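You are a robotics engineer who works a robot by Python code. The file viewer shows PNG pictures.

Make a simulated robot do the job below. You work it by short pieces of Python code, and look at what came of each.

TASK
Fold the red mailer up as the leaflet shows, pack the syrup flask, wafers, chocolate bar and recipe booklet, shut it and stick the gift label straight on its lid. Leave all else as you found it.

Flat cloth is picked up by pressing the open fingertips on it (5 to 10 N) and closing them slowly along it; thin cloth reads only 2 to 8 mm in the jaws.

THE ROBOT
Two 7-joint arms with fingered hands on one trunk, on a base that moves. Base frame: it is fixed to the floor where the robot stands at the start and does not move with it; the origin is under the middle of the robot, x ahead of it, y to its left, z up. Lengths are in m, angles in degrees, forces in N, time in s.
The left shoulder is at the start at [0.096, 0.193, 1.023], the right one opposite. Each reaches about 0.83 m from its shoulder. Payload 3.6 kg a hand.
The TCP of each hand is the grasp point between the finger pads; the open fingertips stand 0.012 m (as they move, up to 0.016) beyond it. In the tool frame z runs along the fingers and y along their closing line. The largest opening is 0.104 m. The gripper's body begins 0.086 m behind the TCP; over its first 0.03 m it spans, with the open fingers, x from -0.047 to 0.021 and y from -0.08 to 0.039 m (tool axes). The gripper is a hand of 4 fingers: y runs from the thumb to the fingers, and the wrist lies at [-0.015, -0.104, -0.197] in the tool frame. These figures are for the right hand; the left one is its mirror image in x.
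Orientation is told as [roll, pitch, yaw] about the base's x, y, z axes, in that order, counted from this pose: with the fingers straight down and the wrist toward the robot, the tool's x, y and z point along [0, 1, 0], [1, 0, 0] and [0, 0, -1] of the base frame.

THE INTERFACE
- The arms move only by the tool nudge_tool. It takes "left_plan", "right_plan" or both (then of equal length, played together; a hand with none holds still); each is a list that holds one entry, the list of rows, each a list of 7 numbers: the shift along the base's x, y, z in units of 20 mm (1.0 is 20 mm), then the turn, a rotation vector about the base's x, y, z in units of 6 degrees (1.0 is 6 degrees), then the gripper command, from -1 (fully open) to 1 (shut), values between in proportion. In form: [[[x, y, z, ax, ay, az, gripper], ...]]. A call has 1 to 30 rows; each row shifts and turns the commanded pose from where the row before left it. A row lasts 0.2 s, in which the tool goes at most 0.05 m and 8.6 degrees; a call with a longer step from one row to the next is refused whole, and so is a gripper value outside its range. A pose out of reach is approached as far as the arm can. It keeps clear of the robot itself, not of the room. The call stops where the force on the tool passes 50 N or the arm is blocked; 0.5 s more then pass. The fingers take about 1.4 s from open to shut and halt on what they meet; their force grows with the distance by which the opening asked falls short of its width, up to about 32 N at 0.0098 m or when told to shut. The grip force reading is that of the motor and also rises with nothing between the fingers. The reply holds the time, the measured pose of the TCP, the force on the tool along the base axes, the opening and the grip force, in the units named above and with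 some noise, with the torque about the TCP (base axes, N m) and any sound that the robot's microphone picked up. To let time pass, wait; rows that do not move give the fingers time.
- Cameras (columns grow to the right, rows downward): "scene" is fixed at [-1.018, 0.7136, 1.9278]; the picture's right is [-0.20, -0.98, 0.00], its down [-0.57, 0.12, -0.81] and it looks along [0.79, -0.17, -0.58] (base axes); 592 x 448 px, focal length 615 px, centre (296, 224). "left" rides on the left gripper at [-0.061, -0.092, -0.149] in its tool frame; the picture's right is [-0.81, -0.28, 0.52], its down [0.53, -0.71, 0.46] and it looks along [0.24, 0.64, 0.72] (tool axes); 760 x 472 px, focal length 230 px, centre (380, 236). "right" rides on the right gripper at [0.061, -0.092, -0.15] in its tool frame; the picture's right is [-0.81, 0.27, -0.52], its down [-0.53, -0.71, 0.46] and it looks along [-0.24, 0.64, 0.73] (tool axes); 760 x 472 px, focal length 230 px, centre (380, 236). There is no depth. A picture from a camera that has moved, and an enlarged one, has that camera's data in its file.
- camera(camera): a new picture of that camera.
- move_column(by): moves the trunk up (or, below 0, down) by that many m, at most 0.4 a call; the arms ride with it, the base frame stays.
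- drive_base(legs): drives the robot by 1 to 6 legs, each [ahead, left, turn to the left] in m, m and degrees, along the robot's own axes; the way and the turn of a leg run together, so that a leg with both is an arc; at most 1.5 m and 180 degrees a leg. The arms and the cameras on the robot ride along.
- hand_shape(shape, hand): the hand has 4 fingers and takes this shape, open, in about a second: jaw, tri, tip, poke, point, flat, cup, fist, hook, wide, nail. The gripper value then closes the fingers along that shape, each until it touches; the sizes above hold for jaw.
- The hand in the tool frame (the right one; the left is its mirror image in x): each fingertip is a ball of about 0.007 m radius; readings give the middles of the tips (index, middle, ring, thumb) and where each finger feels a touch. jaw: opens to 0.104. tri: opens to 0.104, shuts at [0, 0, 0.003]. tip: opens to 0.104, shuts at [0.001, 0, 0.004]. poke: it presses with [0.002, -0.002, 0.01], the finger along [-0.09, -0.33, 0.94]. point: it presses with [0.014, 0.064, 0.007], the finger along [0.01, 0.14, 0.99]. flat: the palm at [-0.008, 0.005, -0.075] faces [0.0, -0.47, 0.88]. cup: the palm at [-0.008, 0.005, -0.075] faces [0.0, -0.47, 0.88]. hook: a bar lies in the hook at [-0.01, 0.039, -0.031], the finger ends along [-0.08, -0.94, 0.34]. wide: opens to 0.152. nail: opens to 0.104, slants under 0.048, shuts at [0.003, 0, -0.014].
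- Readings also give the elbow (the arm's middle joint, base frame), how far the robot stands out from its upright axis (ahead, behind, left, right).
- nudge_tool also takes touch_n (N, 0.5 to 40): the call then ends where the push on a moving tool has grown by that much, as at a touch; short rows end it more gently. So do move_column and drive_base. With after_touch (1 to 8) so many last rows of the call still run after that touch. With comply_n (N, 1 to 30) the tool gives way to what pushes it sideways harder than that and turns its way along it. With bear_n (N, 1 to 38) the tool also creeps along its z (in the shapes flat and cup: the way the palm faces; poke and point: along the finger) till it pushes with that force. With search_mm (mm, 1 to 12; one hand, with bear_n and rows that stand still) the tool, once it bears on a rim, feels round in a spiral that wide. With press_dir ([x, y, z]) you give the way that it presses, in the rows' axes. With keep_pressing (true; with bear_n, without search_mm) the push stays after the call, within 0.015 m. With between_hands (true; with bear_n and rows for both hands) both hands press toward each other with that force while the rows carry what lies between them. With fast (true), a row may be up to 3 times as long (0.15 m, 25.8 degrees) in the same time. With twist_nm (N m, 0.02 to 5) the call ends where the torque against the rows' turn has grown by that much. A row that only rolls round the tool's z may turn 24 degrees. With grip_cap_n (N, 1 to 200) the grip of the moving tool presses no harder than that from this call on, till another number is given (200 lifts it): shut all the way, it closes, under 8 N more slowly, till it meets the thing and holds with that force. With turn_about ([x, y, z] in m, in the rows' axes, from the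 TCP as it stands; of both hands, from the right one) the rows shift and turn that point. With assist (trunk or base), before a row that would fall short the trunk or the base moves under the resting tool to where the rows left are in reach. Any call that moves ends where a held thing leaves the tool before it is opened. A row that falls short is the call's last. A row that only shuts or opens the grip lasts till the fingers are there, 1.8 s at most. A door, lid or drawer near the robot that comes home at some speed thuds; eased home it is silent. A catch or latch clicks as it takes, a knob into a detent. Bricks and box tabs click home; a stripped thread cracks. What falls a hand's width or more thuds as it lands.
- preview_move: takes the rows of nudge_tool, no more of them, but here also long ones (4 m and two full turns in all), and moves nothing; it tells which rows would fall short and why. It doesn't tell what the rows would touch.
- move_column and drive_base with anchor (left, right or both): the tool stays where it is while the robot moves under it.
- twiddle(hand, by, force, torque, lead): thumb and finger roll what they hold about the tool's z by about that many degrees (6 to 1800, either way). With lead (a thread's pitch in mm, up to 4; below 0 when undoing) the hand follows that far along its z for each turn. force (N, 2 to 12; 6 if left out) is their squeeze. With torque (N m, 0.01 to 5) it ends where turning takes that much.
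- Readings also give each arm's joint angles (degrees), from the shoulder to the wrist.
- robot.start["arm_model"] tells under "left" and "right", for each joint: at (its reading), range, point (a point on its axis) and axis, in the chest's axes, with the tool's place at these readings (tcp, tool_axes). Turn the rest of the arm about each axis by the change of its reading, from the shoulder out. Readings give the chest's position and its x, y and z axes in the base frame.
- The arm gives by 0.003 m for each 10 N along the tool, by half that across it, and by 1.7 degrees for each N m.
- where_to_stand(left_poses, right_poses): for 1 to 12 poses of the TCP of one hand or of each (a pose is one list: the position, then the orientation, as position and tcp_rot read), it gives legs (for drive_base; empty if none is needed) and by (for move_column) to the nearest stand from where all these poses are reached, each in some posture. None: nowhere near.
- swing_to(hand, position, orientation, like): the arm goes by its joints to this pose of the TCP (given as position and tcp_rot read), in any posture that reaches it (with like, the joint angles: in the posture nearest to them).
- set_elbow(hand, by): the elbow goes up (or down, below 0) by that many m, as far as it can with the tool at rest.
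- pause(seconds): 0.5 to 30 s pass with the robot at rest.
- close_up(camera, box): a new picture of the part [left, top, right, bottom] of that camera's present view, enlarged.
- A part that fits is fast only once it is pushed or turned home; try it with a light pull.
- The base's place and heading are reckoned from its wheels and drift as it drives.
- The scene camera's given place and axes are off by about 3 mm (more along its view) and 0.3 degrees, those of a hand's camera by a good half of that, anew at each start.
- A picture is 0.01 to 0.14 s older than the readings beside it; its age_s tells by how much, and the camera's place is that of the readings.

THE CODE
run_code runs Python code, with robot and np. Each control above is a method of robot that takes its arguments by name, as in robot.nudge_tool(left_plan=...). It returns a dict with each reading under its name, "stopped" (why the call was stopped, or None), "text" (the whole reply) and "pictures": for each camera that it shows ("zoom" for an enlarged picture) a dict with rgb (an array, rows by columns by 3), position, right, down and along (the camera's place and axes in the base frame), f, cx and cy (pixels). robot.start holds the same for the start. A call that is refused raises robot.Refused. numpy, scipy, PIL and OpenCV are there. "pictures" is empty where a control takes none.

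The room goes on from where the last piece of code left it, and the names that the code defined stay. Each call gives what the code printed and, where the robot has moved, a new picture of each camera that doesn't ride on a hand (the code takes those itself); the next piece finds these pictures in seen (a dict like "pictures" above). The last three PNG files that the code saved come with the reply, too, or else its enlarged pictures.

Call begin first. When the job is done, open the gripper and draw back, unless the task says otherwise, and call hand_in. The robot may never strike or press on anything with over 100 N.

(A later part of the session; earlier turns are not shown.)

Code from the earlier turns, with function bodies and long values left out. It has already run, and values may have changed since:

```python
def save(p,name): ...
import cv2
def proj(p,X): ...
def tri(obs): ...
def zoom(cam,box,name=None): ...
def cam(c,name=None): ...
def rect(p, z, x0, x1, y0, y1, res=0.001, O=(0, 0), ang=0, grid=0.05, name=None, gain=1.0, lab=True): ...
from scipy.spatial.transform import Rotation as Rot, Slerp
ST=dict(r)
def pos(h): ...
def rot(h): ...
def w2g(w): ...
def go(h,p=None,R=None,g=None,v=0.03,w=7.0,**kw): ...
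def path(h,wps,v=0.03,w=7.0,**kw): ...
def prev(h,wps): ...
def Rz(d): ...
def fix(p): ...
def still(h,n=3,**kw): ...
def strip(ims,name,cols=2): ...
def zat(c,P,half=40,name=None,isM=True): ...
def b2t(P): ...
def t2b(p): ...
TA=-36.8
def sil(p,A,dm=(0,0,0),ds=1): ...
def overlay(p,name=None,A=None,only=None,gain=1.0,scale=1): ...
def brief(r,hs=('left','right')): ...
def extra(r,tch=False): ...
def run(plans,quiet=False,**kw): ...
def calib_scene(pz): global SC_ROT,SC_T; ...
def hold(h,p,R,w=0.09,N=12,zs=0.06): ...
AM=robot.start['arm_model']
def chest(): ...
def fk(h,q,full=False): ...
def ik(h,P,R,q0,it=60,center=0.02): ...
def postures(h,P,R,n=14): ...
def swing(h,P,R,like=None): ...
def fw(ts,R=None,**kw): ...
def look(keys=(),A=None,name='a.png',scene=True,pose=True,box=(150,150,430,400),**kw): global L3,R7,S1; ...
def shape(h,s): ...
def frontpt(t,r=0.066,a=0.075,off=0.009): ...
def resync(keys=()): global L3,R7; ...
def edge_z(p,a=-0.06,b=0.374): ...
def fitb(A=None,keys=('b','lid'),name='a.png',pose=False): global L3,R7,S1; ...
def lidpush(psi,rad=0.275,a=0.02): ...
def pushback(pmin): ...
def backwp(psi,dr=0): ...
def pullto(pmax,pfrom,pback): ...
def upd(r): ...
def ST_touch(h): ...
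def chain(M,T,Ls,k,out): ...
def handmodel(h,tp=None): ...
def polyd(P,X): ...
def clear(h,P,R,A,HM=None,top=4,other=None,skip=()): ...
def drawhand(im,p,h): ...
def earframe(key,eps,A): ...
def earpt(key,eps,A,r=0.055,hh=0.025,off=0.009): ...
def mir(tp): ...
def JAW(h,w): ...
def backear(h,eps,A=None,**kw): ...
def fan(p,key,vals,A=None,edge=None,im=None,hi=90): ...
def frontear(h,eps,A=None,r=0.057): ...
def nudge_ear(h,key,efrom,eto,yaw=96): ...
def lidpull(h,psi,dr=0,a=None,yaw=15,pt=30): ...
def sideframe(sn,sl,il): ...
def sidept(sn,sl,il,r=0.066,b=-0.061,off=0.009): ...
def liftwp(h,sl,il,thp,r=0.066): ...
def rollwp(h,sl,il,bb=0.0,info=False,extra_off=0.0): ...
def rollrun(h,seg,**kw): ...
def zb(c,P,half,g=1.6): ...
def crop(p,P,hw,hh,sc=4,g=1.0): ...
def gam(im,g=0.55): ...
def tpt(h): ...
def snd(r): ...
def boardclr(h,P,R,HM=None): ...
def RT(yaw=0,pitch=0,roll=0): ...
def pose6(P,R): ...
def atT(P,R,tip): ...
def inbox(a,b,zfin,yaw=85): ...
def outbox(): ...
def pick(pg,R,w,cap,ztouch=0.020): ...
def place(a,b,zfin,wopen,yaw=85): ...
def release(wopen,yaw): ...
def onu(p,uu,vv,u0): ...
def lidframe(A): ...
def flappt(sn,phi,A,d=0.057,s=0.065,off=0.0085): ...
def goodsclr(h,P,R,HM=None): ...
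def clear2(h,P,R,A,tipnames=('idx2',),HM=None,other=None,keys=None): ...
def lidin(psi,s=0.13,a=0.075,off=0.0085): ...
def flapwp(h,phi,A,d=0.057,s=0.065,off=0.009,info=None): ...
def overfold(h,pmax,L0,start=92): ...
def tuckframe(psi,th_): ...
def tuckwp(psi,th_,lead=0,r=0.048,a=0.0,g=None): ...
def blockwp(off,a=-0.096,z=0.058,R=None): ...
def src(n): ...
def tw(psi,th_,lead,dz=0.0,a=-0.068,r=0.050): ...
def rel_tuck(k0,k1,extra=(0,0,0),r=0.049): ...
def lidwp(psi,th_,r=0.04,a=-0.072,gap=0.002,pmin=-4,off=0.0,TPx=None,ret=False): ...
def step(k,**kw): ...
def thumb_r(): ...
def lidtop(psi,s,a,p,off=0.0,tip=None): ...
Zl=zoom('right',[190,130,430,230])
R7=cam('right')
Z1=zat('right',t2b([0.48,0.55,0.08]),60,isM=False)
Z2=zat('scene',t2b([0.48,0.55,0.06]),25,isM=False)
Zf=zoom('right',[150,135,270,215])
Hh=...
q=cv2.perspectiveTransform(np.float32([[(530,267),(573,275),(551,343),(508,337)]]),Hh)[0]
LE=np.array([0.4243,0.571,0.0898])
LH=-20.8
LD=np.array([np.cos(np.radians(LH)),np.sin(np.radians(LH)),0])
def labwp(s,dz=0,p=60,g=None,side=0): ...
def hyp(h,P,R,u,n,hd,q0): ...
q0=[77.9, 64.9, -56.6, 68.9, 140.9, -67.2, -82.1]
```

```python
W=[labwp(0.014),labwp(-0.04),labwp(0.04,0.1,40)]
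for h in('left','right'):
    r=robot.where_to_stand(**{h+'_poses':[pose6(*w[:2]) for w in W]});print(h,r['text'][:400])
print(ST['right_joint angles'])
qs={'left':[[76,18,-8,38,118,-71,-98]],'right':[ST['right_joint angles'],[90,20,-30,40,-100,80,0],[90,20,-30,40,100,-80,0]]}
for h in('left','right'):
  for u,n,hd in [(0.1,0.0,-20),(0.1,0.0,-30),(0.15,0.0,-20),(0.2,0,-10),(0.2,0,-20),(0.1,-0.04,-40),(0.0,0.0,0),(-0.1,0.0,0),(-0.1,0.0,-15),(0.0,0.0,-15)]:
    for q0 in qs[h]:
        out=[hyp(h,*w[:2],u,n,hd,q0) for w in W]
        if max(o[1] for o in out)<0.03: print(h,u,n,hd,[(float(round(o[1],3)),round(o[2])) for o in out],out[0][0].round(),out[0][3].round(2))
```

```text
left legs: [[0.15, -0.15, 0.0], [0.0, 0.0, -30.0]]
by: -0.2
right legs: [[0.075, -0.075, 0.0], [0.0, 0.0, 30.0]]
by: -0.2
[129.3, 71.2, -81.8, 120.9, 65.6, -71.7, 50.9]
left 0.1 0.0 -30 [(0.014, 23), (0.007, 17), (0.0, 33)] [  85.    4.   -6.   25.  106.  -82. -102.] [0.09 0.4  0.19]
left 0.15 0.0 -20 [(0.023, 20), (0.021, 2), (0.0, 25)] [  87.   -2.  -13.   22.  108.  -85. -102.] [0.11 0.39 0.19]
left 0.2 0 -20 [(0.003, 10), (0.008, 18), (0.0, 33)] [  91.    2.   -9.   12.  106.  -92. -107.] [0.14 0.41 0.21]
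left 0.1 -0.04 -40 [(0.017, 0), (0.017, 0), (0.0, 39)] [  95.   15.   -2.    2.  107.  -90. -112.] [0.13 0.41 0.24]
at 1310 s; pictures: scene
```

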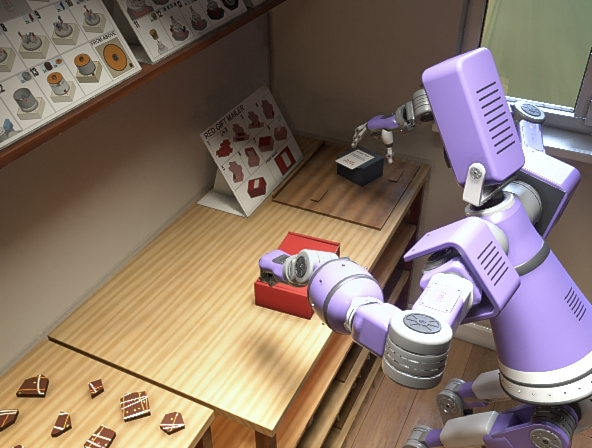

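```python
Zs=fix(zoom('scene',[260,200,592,448]))
im=gam(Zs['rgb']).copy()
for z,c in((0.0,(0,255,255)),(0.2,(255,255,0)),(0.8,(0,255,0))):
    for n in(0.346,0.45):
        pts=np.array([proj(Zs,Rz(TA)@np.array([u,n,z])) for u in np.linspace(-0.5,0.68,12)]).astype(np.int32)
        cv2.polylines(im,[pts],False,c,1)
strip([gam(Zs['rgb']),im],'a.png')
for u,n,hd in [(0.1,0.03,-30),(0.1,0.04,-35),(0.12,0.04,-30),(0.15,0.04,-25),(0.15,0.03,-30),(0.1,0.02,-40),(0.063,0.067,-41.6),(0.18,0.05,-20)]:
    out=[hyp('left',*w[:2],u,n,hd,qs['left'][0]) for w in W]
    print(u,n,hd,[(float(round(o[1],3)),round(o[2])) for o in out],out[0][0].round(),out[0][3].round(2))
```

```text
0.1 0.03 -30 [(0.0, 27), (0.0, 32), (0.0, 35)] [ 78.   4. -10.  37. 108. -79. -97.] [0.08 0.42 0.16]
0.1 0.04 -35 [(0.0, 33), (0.0, 34), (0.0, 42)] [ 70.  10.  -7.  52. 109. -76. -91.] [0.07 0.42 0.12]
0.12 0.04 -30 [(0.0, 30), (0.0, 33), (0.0, 39)] [ 72.   7. -10.  49. 109. -78. -92.] [0.08 0.42 0.13]
0.15 0.04 -25 [(0.0, 28), (0.0, 30), (0.0, 36)] [ 73.   5. -13.  47. 110. -80. -92.] [0.09 0.41 0.13]
0.15 0.03 -30 [(0.0, 33), (0.0, 30), (0.0, 42)] [ 71.  10.  -9.  51. 110. -80. -91.] [0.09 0.41 0.13]
0.1 0.02 -40 [(0.0, 37), (0.0, 32), (0.0, 47)] [ 69.  14.  -2.  51. 109. -78. -91.] [0.08 0.41 0.13]
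0.063 0.067 -41.6 [(0.0, 35), (0.0, 40), (0.0, 47)] [ 63.  12.  -5.  63. 108. -70. -87.] [0.05 0.44 0.1 ]
0.18 0.05 -20 [(0.0, 27), (0.0, 29), (0.0, 34)] [ 72.   4. -17.  49. 111. -81. -91.] [0.09 0.41 0.13]
at 1312 s; pictures: a.png
```

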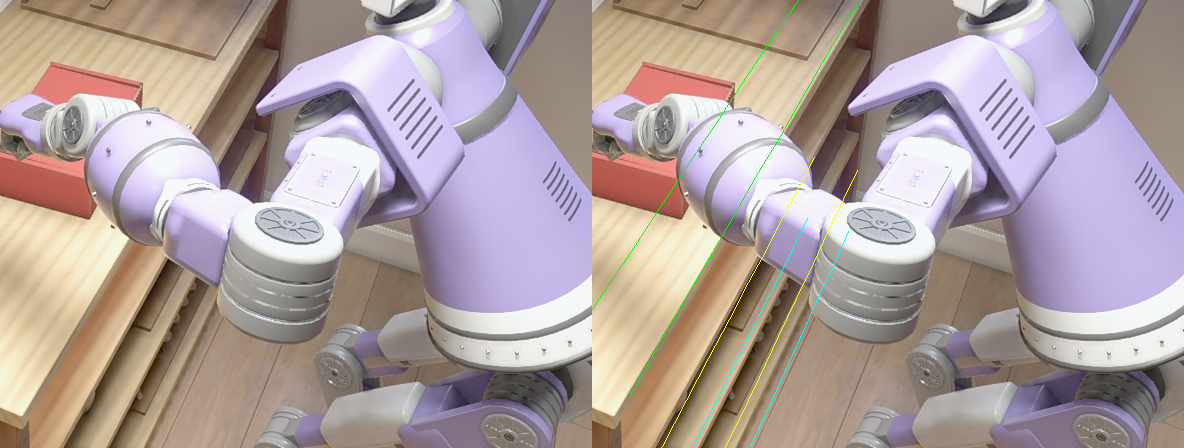

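```python
wp=[(t2b([0.08,0.35,0.27]),RT(15,0),-1)]
r=prev('right',wp)
path('right',wp,quiet=True)
shape('left','tri')
print(ST['right_joint angles'],ST['left_joint angles'],ST['stands out'])
def legs_to(u,n,hd):
    x,y,h0=ST['robot x, y, heading'];B=t2b([u,n,0]);d=Rz(-h0)@np.array([B[0]-x,B[1]-y,0]);return [float(d[0]),float(d[1]),float(TA+90+hd-h0)]
def after(P,u,n,hd):
    x,y,h0=ST['robot x, y, heading'];B=t2b([u,n,0]);return b2t(Rz(TA+90+hd-h0)@(np.array(P)-[x,y,0])+[B[0],B[1],0])
for h in('left','right'):
    pts=fk(h,np.array(ST[h+'_joint angles']),True)[2]
    print(h,[after(p,0.11,0.015,-33).round(2) for p in(pts[1],pts[3],pts[5],pos(h))])
print(legs_to(0.11,0.015,-33))
```

```text
every row is in reach
right fingertips at the last pose, as now bent (base frame): [[0.287, 0.291, 1.067], [0.303, 0.284, 1.066], [0.294, 0.217, 1.127], [0.252, 0.178, 1.069]]
[137.4, 56.1, -80.1, 131.5, 84.7, -78.3, 52.2] [77.6, 114.7, -47.5, 137.5, 80.2, -30.0, 28.9] [0.507, 0.267, 0.558, 0.501]
left [array([-0.01,  0.18,  0.34]), array([-0.29,  0.29,  0.43]), array([-0.05,  0.45,  0.38]), array([0.07, 0.54, 0.22])]
right [array([ 0.31, -0.03,  0.34]), array([ 0.62, -0.  ,  0.4 ]), array([0.44, 0.21, 0.47]), array([0.44, 0.32, 0.27])]
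[0.10903011586565912, -0.2066996146796246, -21.4]
at 1318 s; pictures: scene
```

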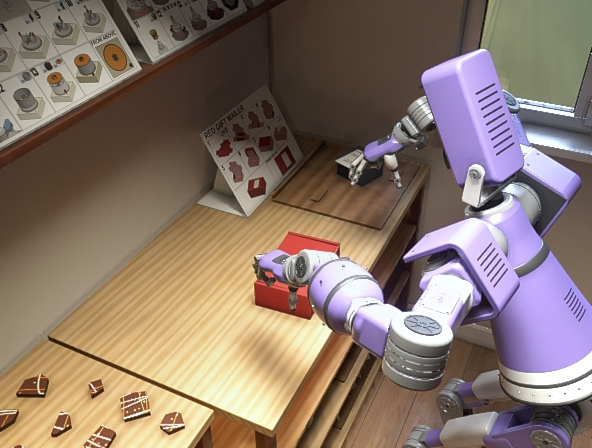

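```python
wp=[(t2b([0.08,0.43,0.30]),RT(5,55),0)]
r=prev('right',wp)
path('right',wp,quiet=True)
r=upd(robot.set_elbow(hand='right',by=-0.25));print(r['text'][:300])
print(ST['right_joint angles'],ST['stands out'])
for h in('left','right'):
    pts=fk(h,np.array(ST[h+'_joint angles']),True)[2]
    print(h,[after(p,0.11,0.015,-33).round(2) for p in(pts[1],pts[3],pts[5],pos(h))])
```

```text
right hand would fall short: row 4, 5, 6, 7 (row 4: joint 4 at its end (1 is at the shoulder); short by 0.004 m and 4.0 degrees; the last pose is in reach with the trunk moved by 0.05 m; with assist the robot looks for a place from which the rows are in reach)
right fingertips at the last pose, as now bent (base frame): [[0.334, 0.333, 1.147], [0.348, 0.325, 1.146], [0.317, 0.242, 1.126], [0.306, 0.27, 1.05]]
t=1321.4 stopped=None
 right M=[ 0.1641 -0.1105  0.2879] rpy=[-1.6, -29.0, 63.7] FM=[-0.4 -0.3 -0.4] w=0.051 gf=0.1
 right hand out of reach, approached as far as the arm can: row 6 (row 6: joint 4 at its end (1 is at the shoulder); short by 0.006 m and 5.0 degrees)
time: 1323.8
left_position: [-0.0234, 0.5483, 1.0198]
left_tcp_rot: [-0.1, -15.4, 27.5]
left_wrist_force: [0.3, -0.4, 0.0]
left_torque: [-0.03, -0.01, 0.02]
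left_grip_width: 0.0953
left_gripper_force: 0.1
left_shape: tri
left_fingertips: [[-0.0092, 0.0582, 0.0025], [0.009, 0.0588, 0.0044], [0.0254, 
[71.0, 4.9, -5.6, 143.8, 23.8, -115.3, 8.0] [0.526, 0.267, 0.559, 0.28]
left [array([-0.01,  0.18,  0.34]), array([-0.29,  0.29,  0.43]), array([-0.06,  0.45,  0.38]), array([0.07, 0.54, 0.22])]
right [array([ 0.31, -0.03,  0.34]), array([0.46, 0.15, 0.12]), array([0.43, 0.17, 0.41]), array([0.45, 0.36, 0.29])]
at 1324 s; pictures: scene
```

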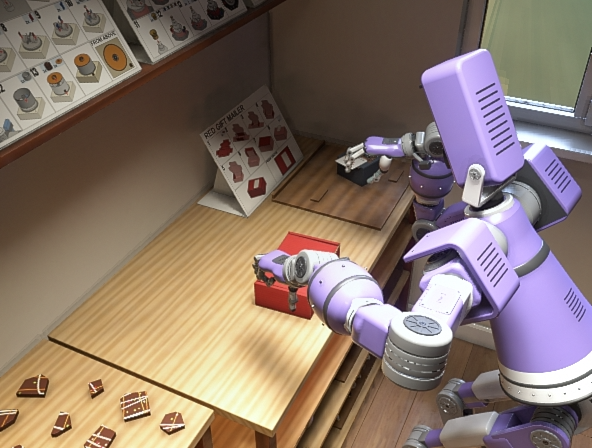

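```python
L=legs_to(0.11,0.015,-33)
r=upd(robot.drive_base(legs=[[L[0],L[1],0.0],[0.0,0.0,L[2]]]));print(r['stopped'],snd(r),ST['robot x, y, heading'],b2t([*ST['robot x, y, heading'][:2],0.8]),ST['robot x, y, heading'][2]-TA-90,ST['stands out'])
print(b2t(pos('left')),b2t(pos('right')),b2t(ST['right_elbow']))
wp=[labwp(-0.10,0.12,35),labwp(-0.06,0.06,55),labwp(-0.04,0,60),labwp(0.014,0,60)]
r=prev('left',wp)
```

```text
None [] [0.0921, -0.0536, 20.0] [ 0.1059  0.0123 -0.    ] -33.2 [0.526, 0.267, 0.558, 0.28]
[0.0651 0.5404 0.2203] [0.4514 0.3573 0.2885] [0.4522 0.1476 0.1234]
every row is in reach
left fingertips at the last pose, as now bent (base frame): [[0.697, 0.162, 0.941], [0.713, 0.17, 0.941], [0.681, 0.25, 0.914], [0.672, 0.218, 0.84]]
at 1330 s; pictures: scene
```

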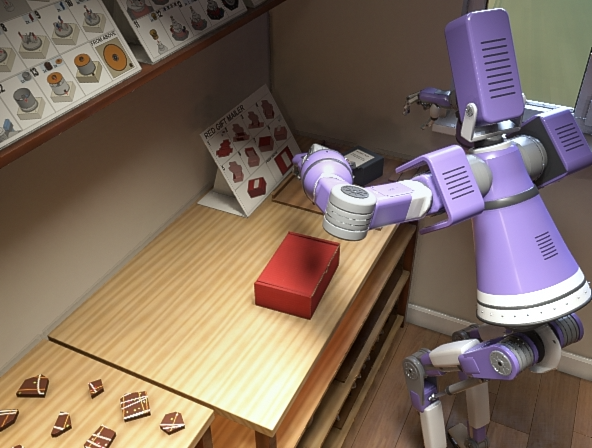

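```python
def armT(h):
    pts=fk(h,np.array(ST[h+'_joint angles']),True)[2];print(h,'elbow',b2t(pts[3]).round(3),'wrist',b2t(pts[5]).round(3),'tcp',b2t(pos(h)).round(4),ST[h+'_joint angles'])
path('left',[labwp(-0.09,0.12,35,w2g(0.034))],v=0.025,quiet=True);armT('left')
path('left',[labwp(-0.055,0.05,55)],v=0.02,quiet=True);armT('left')
L3=cam('left');R7=cam('right');Z1=zat('left',t2b(LE+0.04*LD),70,isM=False);Z2=zat('scene',t2b(LE-0.08*LD),70,isM=False)
strip([gam(L3['rgb']),gam(R7['rgb']),gam(Z1['rgb']),gam(Z2['rgb'])],'a.png')
```

```text
left elbow [-0.026  0.478  0.241] wrist [0.16  0.687 0.315] tcp [0.3413 0.6014 0.214 ] [92.9, 37.5, -39.8, 66.2, 119.6, -73.2, -63.9]
left elbow [0.001 0.446 0.171] wrist [0.167 0.684 0.168] tcp [0.3692 0.5902 0.1398] [78.9, 28.4, -30.6, 55.2, 131.7, -71.7, -86.5]
at 1336 s; pictures: scene, a.png
```

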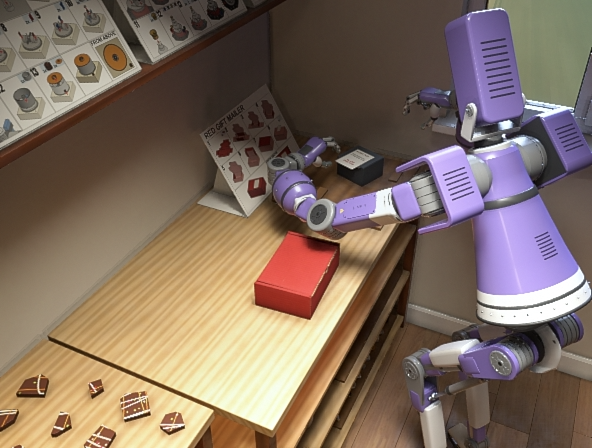

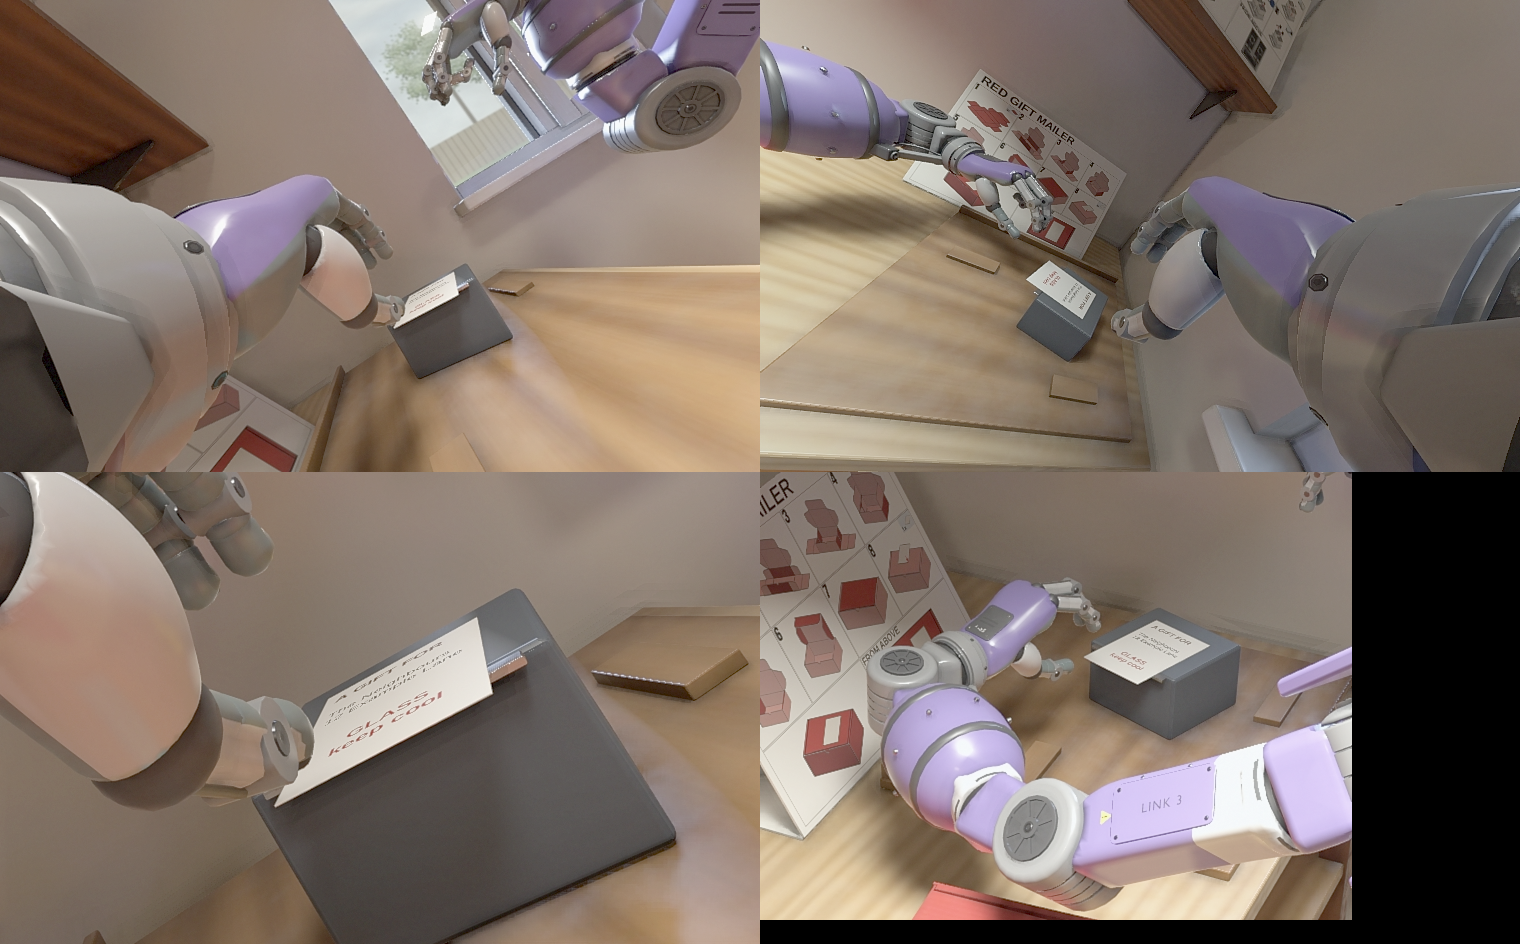

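```python
r=upd(robot.set_elbow(hand='left',by=0.05));armT('left')
Z1=zat('left',t2b(LE+0.04*LD),70,isM=False);Z3=zat('right',t2b(LE+0.03*LD),45,isM=False)
LP=np.array([-LD[1],LD[0],0])
def labov(p,E=None,D=None,P_=None):
    E=LE if E is None else E;D=LD if D is None else D;P_=LP if P_ is None else P_
    im=gam(p['rgb']).copy();c=[E+0.0375*P_,E-0.0375*P_,E-0.0375*P_+0.113*D,E+0.0375*P_+0.113*D]
    pts=np.array([proj(p,t2b(x)) for x in c]);print(pts.round(1).tolist());cv2.polylines(im,[pts.astype(np.int32)],True,(0,255,255),1);return im
strip([labov(Z1),labov(Z3)],'a.png')
```

```text
left elbow [-0.022  0.471  0.219] wrist [0.168 0.684 0.169] tcp [0.3685 0.5922 0.1421] [90.5, 37.2, -63.8, 55.0, 162.8, -63.9, -99.3]
[[269.2, 332.7], [484.2, 220.4], [470.6, 143.8], [323.1, 225.3]]
[[365.7, 143.0], [249.0, 241.1], [542.1, 447.4], [610.8, 320.0]]
at 1337 s; pictures: scene, a.png
```

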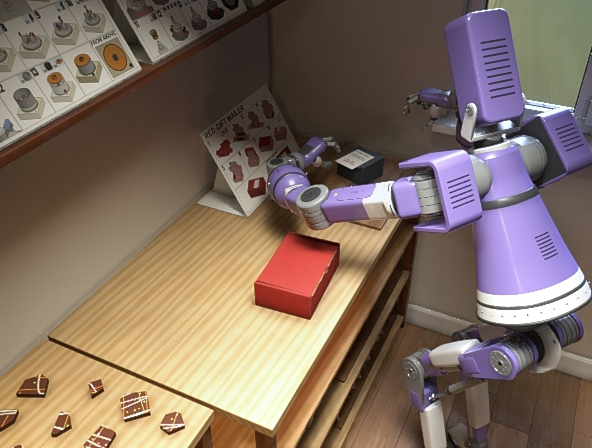

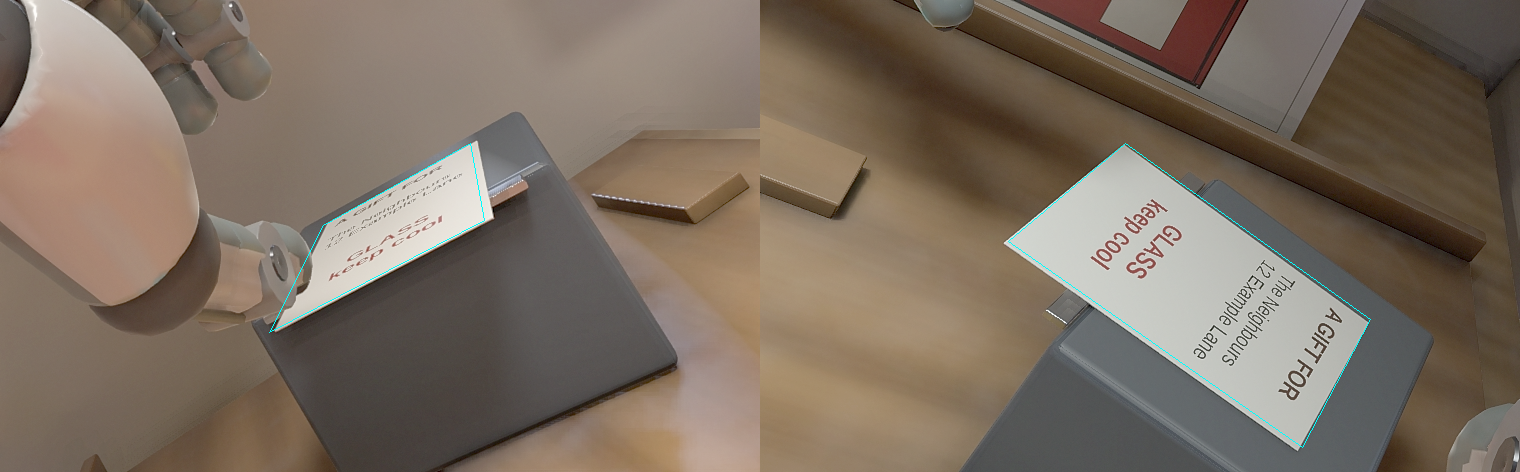

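```python
for a,b in [((275,332),(364,143)),((493,218),(243,242)),((477,141),(538,450))]:
    o=tri([(Z1,*a),(Z3,*b)]);print(b2t(o[0]),o[1])
LE=LE-0.0025*LP
r=prev('left',[labwp(-0.03,0.0,58),labwp(0.013,0,58)])
path('left',[labwp(-0.04,0.015,58),labwp(-0.025,0.0,58)],v=0.01,quiet=True);still('left',2,quiet=True);armT('left')
print(ST['left_fingertips'],ST['left_wrist_force'])
Z1=zat('left',t2b(LE+0.0*LD),70,isM=False);Z3=zat('right',t2b(LE+0.0*LD),45,isM=False);Z2=zat('scene',t2b(LE-0.08*LD),70,isM=False);R7=cam('right')
strip([labov(Z1),labov(Z3),gam(Z2['rgb']),gam(R7['rgb'])],'a.png')
```

```text
[0.4367 0.6047 0.0898] [array([-1.8, -0.9]), array([-1.1,  1.3])]
[0.4092 0.5341 0.0898] [array([-1.3, -0.4]), array([-1. ,  0.8])]
[0.5148 0.4936 0.09  ] [array([-0.9, -0.3]), array([-0.9,  0.9])]
every row is in reach
left fingertips at the last pose, as now bent (base frame): [[0.687, 0.175, 0.91], [0.702, 0.184, 0.91], [0.68, 0.25, 0.915], [0.68, 0.202, 0.869]]
left elbow [0.027 0.45  0.181] wrist [0.195 0.674 0.107] tcp [0.3984 0.5799 0.091 ] [83.7, 25.7, -51.0, 41.8, 152.6, -70.7, -103.4]
[[-0.0098, 0.0233, 0.004], [0.0094, 0.0241, 0.004], [0.0254, -0.0069, -0.0559], [0.0002, -0.0249, 0.0031]] [0.6, -0.1, 0.3]
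[[271.6, 303.8], [503.0, 168.7], [529.1, 147.0], [373.1, 238.5]]
[[436.1, 193.4], [318.0, 292.6], [613.1, 500.0], [682.5, 371.2]]
at 1340 s; pictures: scene, a.png
```

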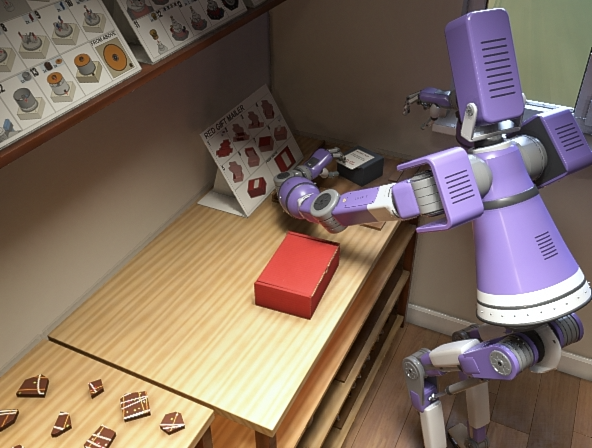

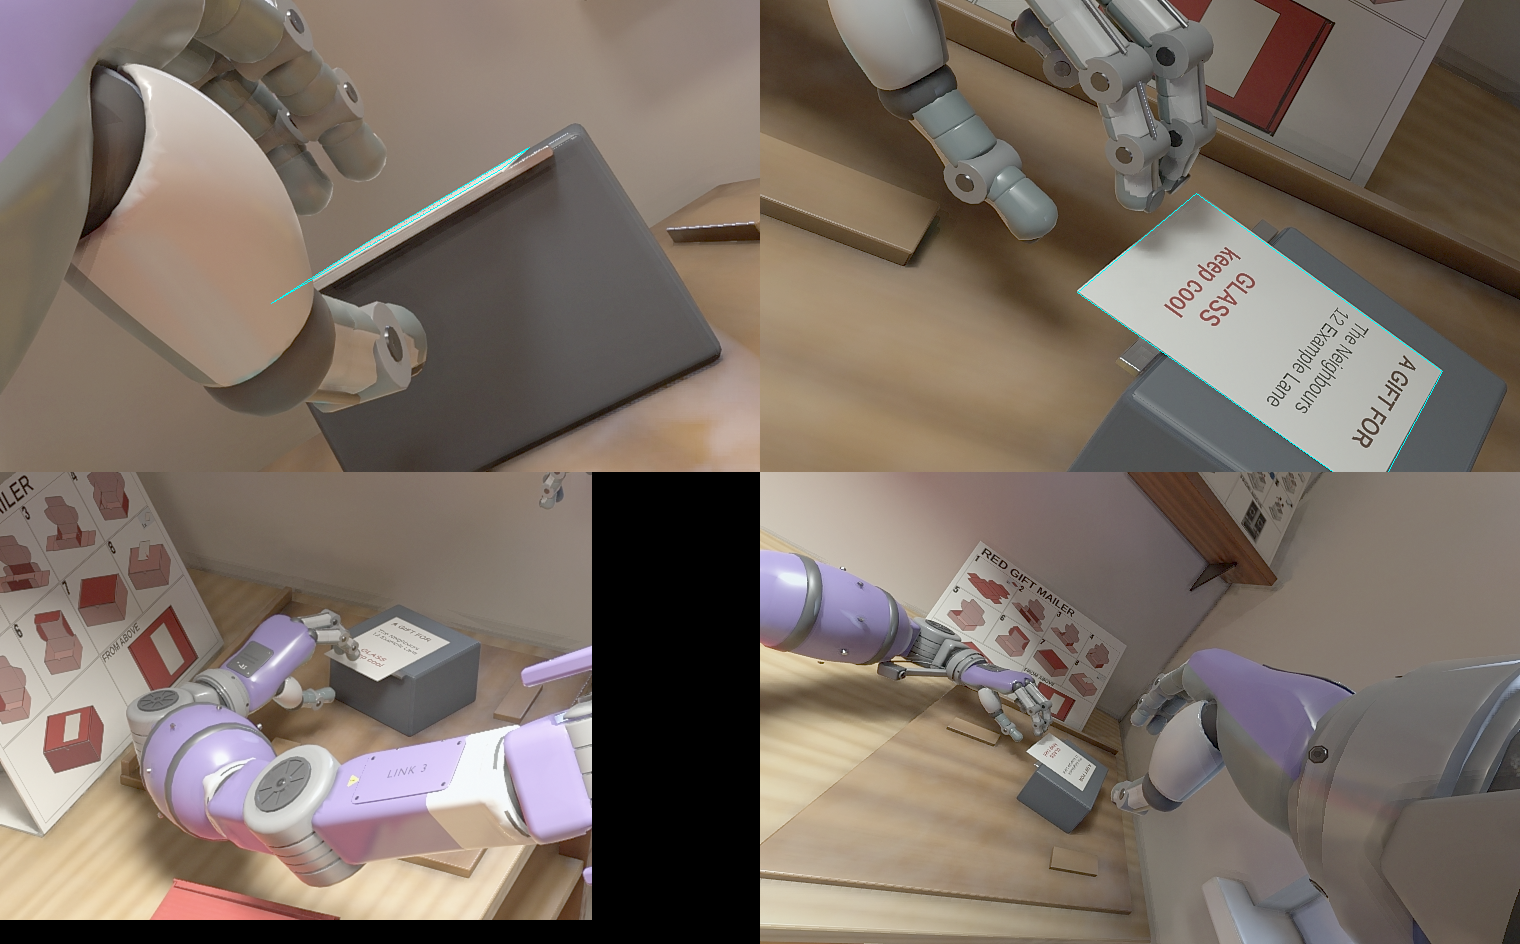

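```python
r=path('left',[labwp(0.0145,0.002,58)],v=0.005,quiet=True,touch_n=3);still('left',2,quiet=True);armT('left');print(r['stopped'],ST['left_touch'],ST['left_wrist_force'])
Za=zat('right',t2b(LE+0.0*LD),45,isM=False)
go('left',g=w2g(0.012),quiet=True);still('left',2,quiet=True)
r=go('left',g=1,grip_cap_n=18,quiet=True);still('left',3,quiet=True)
print(ST['left_grip_width'],ST['left_gripper_force'],ST['left_touch'],ST['left_wrist_force'],ST['left_fingertips'])
Z1=zat('left',t2b(LE+0.0*LD),70,isM=False);Z3=zat('right',t2b(LE+0.02*LD),45,isM=False);Z2=zat('scene',t2b(LE+0.02*LD),28,isM=False)
strip([gam(Za['rgb']),labov(Z3),gam(Z1['rgb']),gam(Z2['rgb'])],'a.png')
```

```text
left elbow [0.053 0.437 0.169] wrist [0.231 0.658 0.111] tcp [0.4343 0.5622 0.0967] [81.6, 19.4, -40.3, 42.2, 140.4, -69.2, -99.8]
None None [-0.3, -0.8, 0.2]
0.0022 17.8 [[-0.0093, 0.002, 0.0053], [0.0056, 0.0044, 0.0101], None, [-0.0004, -0.0044, -0.0074]] [0.7, 0.3, 2.9] [[-0.0089, 0.006, 0.0037], [0.0094, 0.0065, 0.0025], [0.0254, -0.0052, -0.0651], [-0.0002, -0.0054, 0.0021]]
[[389.1, 156.7], [271.1, 255.9], [566.0, 463.2], [635.4, 334.4]]
at 1347 s; pictures: scene, a.png
```

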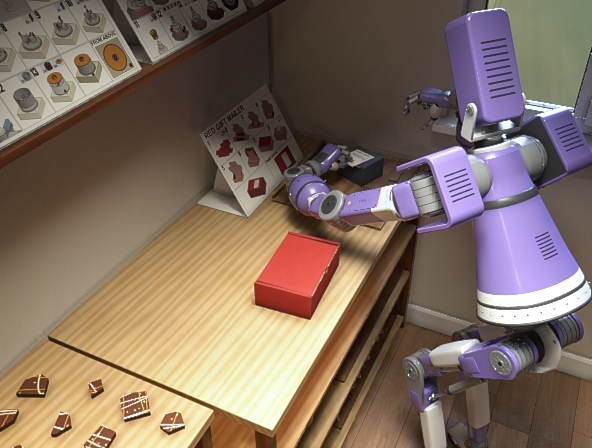

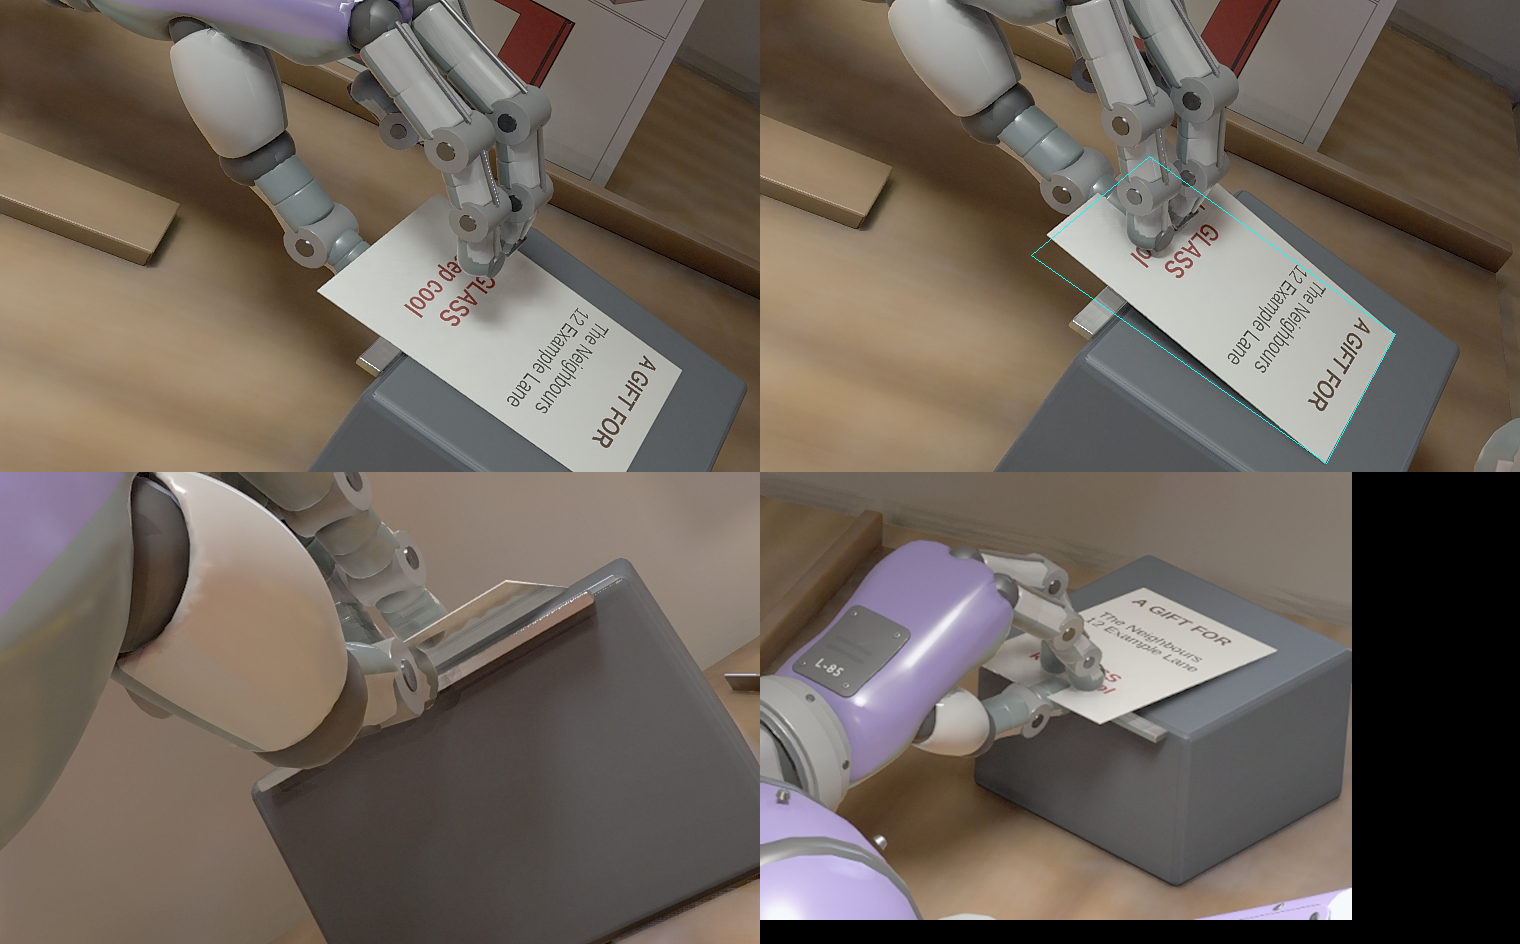

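```python
for i,(ds,dz) in enumerate([(0.001,0.007),(0.0015,0.008),(0.0025,0.008),(0.003,0.008),(0.003,0.008),(0.0,0.01)]):
    r=go('left',pos('left')+Rz(TA)@(LD*ds+[0,0,dz]),v=0.003,quiet=True);still('left',2,quiet=True)
    print(b2t(pos('left')),ST['left_wrist_force'],ST['left_grip_width'],ST['left_gripper_force'],ST['left_touch'],snd(r),r['stopped'])
    if np.linalg.norm(ST['left_wrist_force'])>9 or r['stopped']: break
Z1=zat('left',pos('left'),90,isM=False);Z3=zat('right',t2b(LE+0.04*LD+[0,0,0.03]),55,isM=False);Z2=zat('scene',t2b(LE+0.03*LD+[0,0,0.02]),28,isM=False)
strip([labov(Z3),gam(Z1['rgb']),gam(Z2['rgb'])],'a.png')
```

```text
[0.4347 0.5638 0.1034] [0.4, -0.4, 2.2] 0.0008 17.4 [[-0.008, 0.0011, 0.0053], [0.0055, 0.003, 0.009], None, [0.0004, -0.0029, -0.004]] [] None
[0.4374 0.5638 0.11  ] [-0.6, -0.2, 1.5] 0.0002 17.9 [[-0.0082, 0.001, 0.0051], [0.0072, 0.001, 0.0055], None, [-0.0001, -0.001, 0.0012]] [] None
[0.4385 0.5603 0.1178] [0.3, -0.2, 0.6] 0.0003 18.1 [[-0.0086, -0.0003, 0.0035], [0.0088, 0.0015, 0.004], None, [0.0004, -0.0008, 0.0006]] [] None
[0.4412 0.5605 0.1276] [0.5, 0.1, -0.1] 0.0003 18.0 [[-0.0088, -0.0009, 0.004], [0.0093, 0.0012, 0.0041], None, [0.0006, -0.0008, 0.0009]] [] None
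[0.4445 0.56   0.1347] [0.1, 0.6, 0.2] 0.0014 18.2 [[-0.0089, -0.0009, 0.0031], [0.0095, -0.0003, 0.0029], None, [0.0002, -0.001, 0.0019]] [] None
[0.4437 0.5598 0.1457] [0.2, 0.2, 0.0] 0.0014 17.6 [[-0.0077, -0.0012, 0.0028], [0.0096, 0.001, 0.0034], None, [0.0009, -0.0009, 0.0017]] [] None
[[310.1, 192.5], [213.4, 273.8], [455.0, 443.6], [511.8, 338.1]]
at 1356 s; pictures: scene, a.png
```

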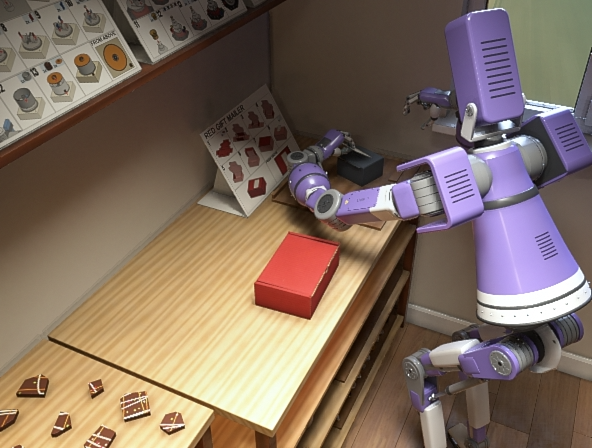

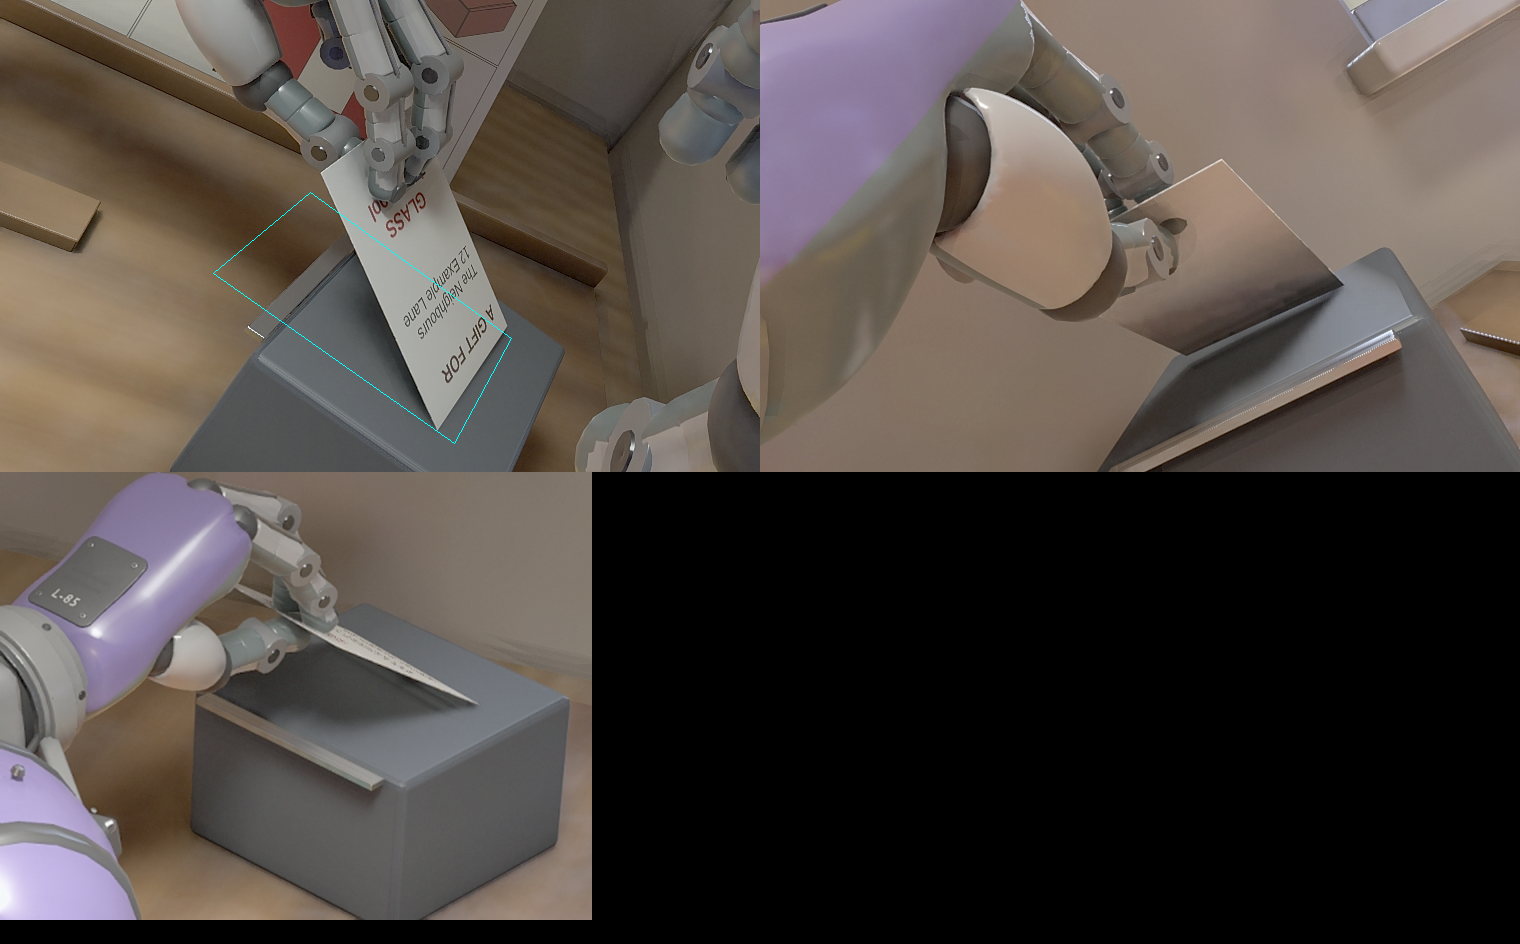

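```python
r=go('left',pos('left')+Rz(TA)@(-LD*0.02+[0,0,0.035]),v=0.008,quiet=True);still('left',3,quiet=True)
print(b2t(pos('left')),ST['left_wrist_force'],ST['left_touch'],r['stopped'])
Pc=pos('left')+rot('left')@np.array([0,0,0.04])
Z1=zat('left',Pc,70,isM=False);Z3=zat('right',Pc,48,isM=False);Z2=zat('scene',Pc,28,isM=False)
strip([gam(Z3['rgb']),gam(Z1['rgb']),gam(Z2['rgb'])],'a.png')
```

```text
[0.4255 0.5661 0.1776] [0.0, -0.8, -0.7] [[-0.0071, -0.0011, 0.0027], [0.0101, 0.0003, 0.0028], None, [0.0002, -0.0009, 0.0023]] None
at 1358 s; pictures: scene, a.png
```

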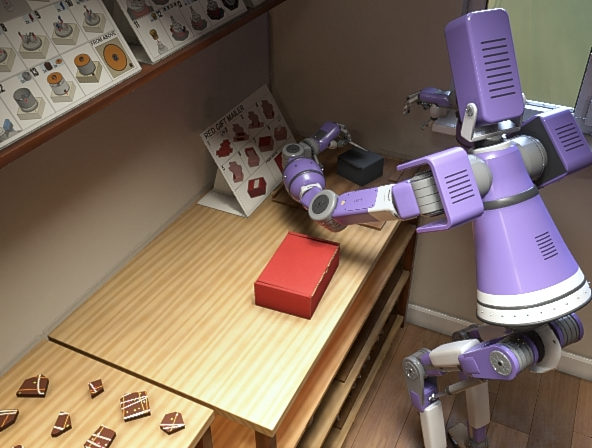

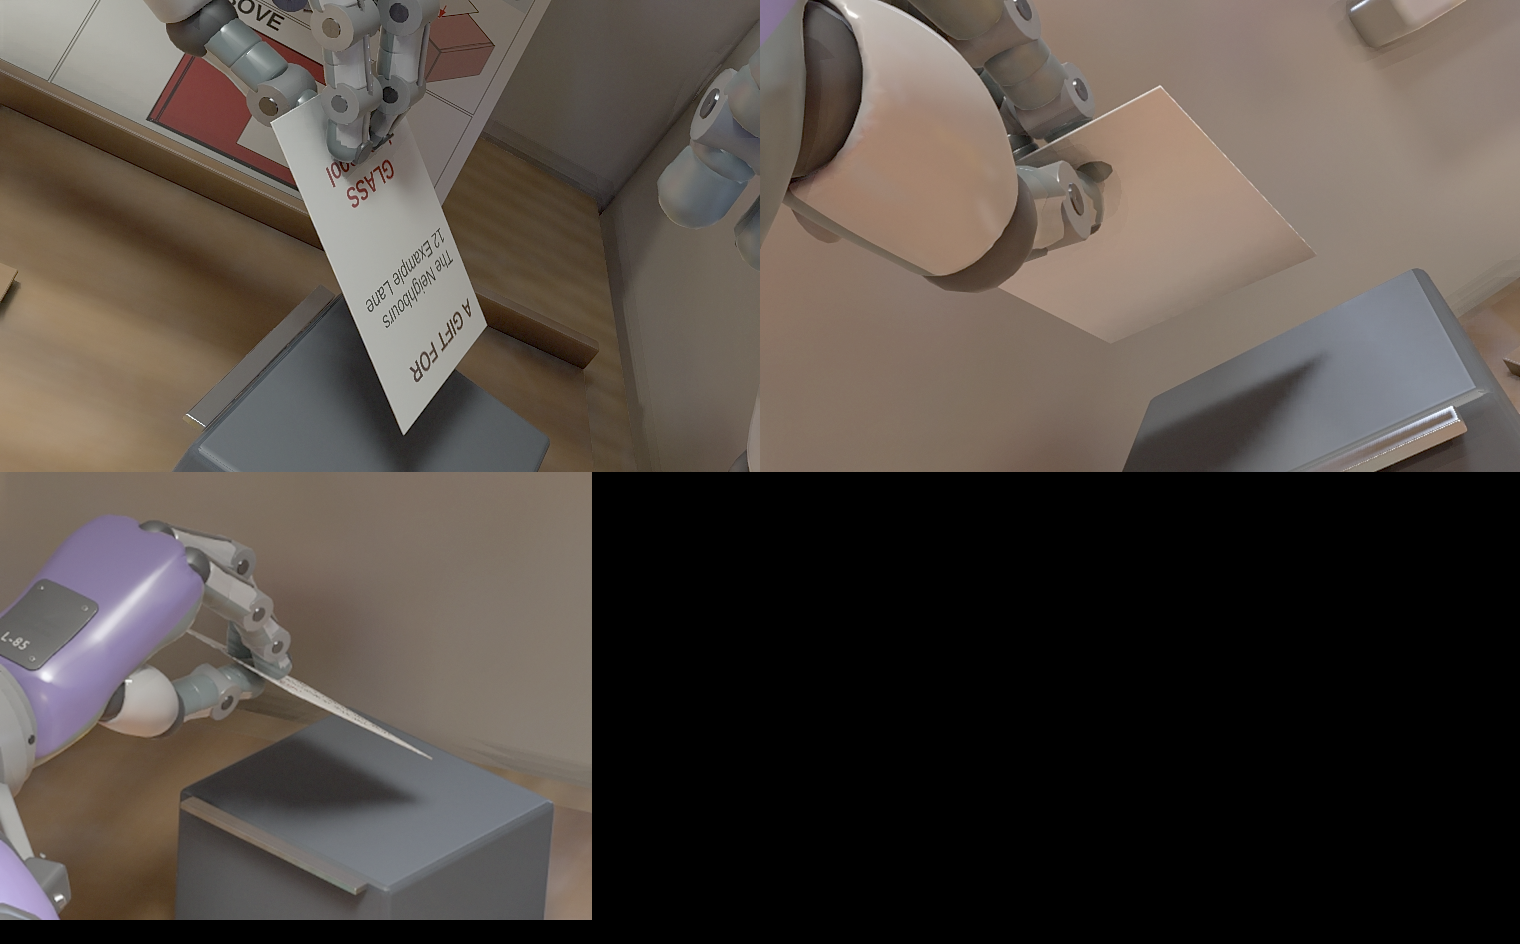

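```python
from scipy.optimize import least_squares
LC={'NL':(-0.0375,-0.0565),'NR':(0.0375,-0.0565),'FR':(0.0375,0.0565),'FL':(-0.0375,0.0565)}
def labfit(obs,C0,R0_):
    def f(x):
        R=Rot.from_rotvec(x[3:]).as_matrix()@R0_;C=C0+x[:3]
        return np.concatenate([(proj(p,C+R@np.array([*LC[k],0]))-np.array(uv))*1000/p['f']*np.linalg.norm(C-np.array(p['position'])) for p,k,uv in obs])
    s=least_squares(f,np.zeros(6));print('res mm',s.fun.round(1))
    return C0+s.x[:3],Rot.from_rotvec(s.x[3:]).as_matrix()@R0_
Rl=rot('left');R0_=np.column_stack([-Rl[:,0],Rl[:,2],Rl[:,1]]);print(np.linalg.det(R0_))
C,RL=labfit([(Z3,'NR',(271,123)),(Z3,'FR',(403,435)),(Z3,'FL',(488,325)),(Z1,'NR',(401,86)),(Z1,'FR',(556,256)),(Z1,'FL',(351,343))],Pc,R0_)
Ct=Rl.T@(C-pos('left'));Rt=Rl.T@RL;print(Ct,Rt,Rot.from_matrix((Rl.T@R0_).T@Rt).as_euler('xyz',degrees=True))
wp=[(t2b([0.33,0.58,0.26]),RT(-90,60),None),(t2b([0.20,0.58,0.26]),RT(-45,62),None)]
r=prev('left',wp)
```

```text
0.9999999999999994
res mm [ 0.3 -0.5  0.5 -0.3 -0.1 -0.3  0.4  0.3  0.6  0.3  0.3 -0.1]
[0.0043 0.0012 0.0421] [[-0.9966  0.0146 -0.0814]
 [-0.0823 -0.0745  0.9938]
 [ 0.0084  0.9971  0.0755]] [-4.2885  4.721   0.4833]
every row is in reach
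left fingertips at the last pose, as now bent (base frame): [[0.514, 0.339, 1.064], [0.512, 0.356, 1.065], [0.445, 0.361, 1.09], [0.507, 0.346, 1.056]]
at 1358 s; pictures: scene
```

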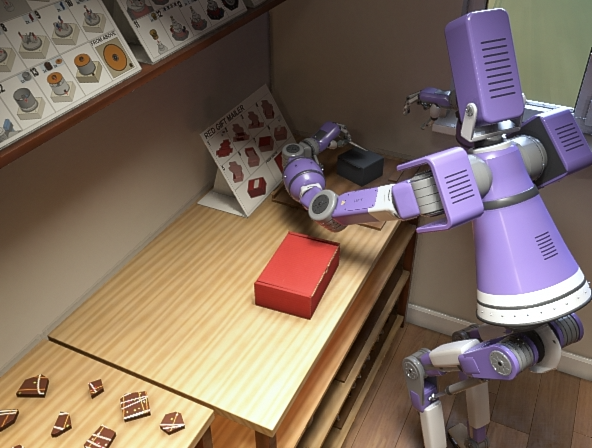

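```python
wp=[(t2b([0.37,0.58,0.25]),RT(-100,60),None),(t2b([0.27,0.55,0.26]),RT(-60,60),None),(t2b([0.27,0.54,0.26]),RT(-30,60),None)]
r=prev('left',wp)
if 'short' not in r['text']:
    r=path('left',wp,v=0.015,w=5,quiet=True);armT('left');print(ST['left_touch'])
    L=legs_to(0.03,-0.11,0)
    r=upd(robot.drive_base(legs=[[L[0],L[1],0.0],[0.0,0.0,L[2]]]));print(r['stopped'],snd(r),b2t([*ST['robot x, y, heading'][:2],0.8]),ST['robot x, y, heading'][2]-TA-90,ST['stands out'])
    armT('left');armT('right');print(ST['left_touch'])
```

```text
every row is in reach
left fingertips at the last pose, as now bent (base frame): [[0.547, 0.266, 1.064], [0.541, 0.282, 1.065], [0.476, 0.271, 1.091], [0.538, 0.271, 1.055]]
left elbow [-0.124  0.455  0.234] wrist [0.145 0.355 0.27 ] tcp [0.2686 0.5395 0.2618] [85.0, 56.1, -70.0, 143.7, 154.3, 85.0, -98.8]
[[-0.0075, -0.0005, 0.0018], [0.0099, 0.0004, 0.0031], None, [0.0012, -0.0011, 0.0025]]
None [] [ 0.0344 -0.107  -0.    ] 0.09999999999999432 [0.545, 0.267, 0.505, 0.28]
left elbow [-0.403  0.131  0.234] wrist [-0.123  0.198  0.27 ] tcp [-0.1244  0.4224  0.2614] [85.0, 56.2, -69.9, 143.7, 154.6, 84.9, -98.9]
right elbow [0.251 0.196 0.124] wrist [0.212 0.201 0.41 ] tcp [0.13   0.371  0.2879] [71.3, 5.1, -6.0, 143.8, 23.6, -115.3, 8.2]
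[[-0.0069, -0.0014, 0.0028], [0.0093, 0.0012, 0.0021], None, [0.0012, -0.0011, 0.0019]]
at 1366 s; pictures: scene
```

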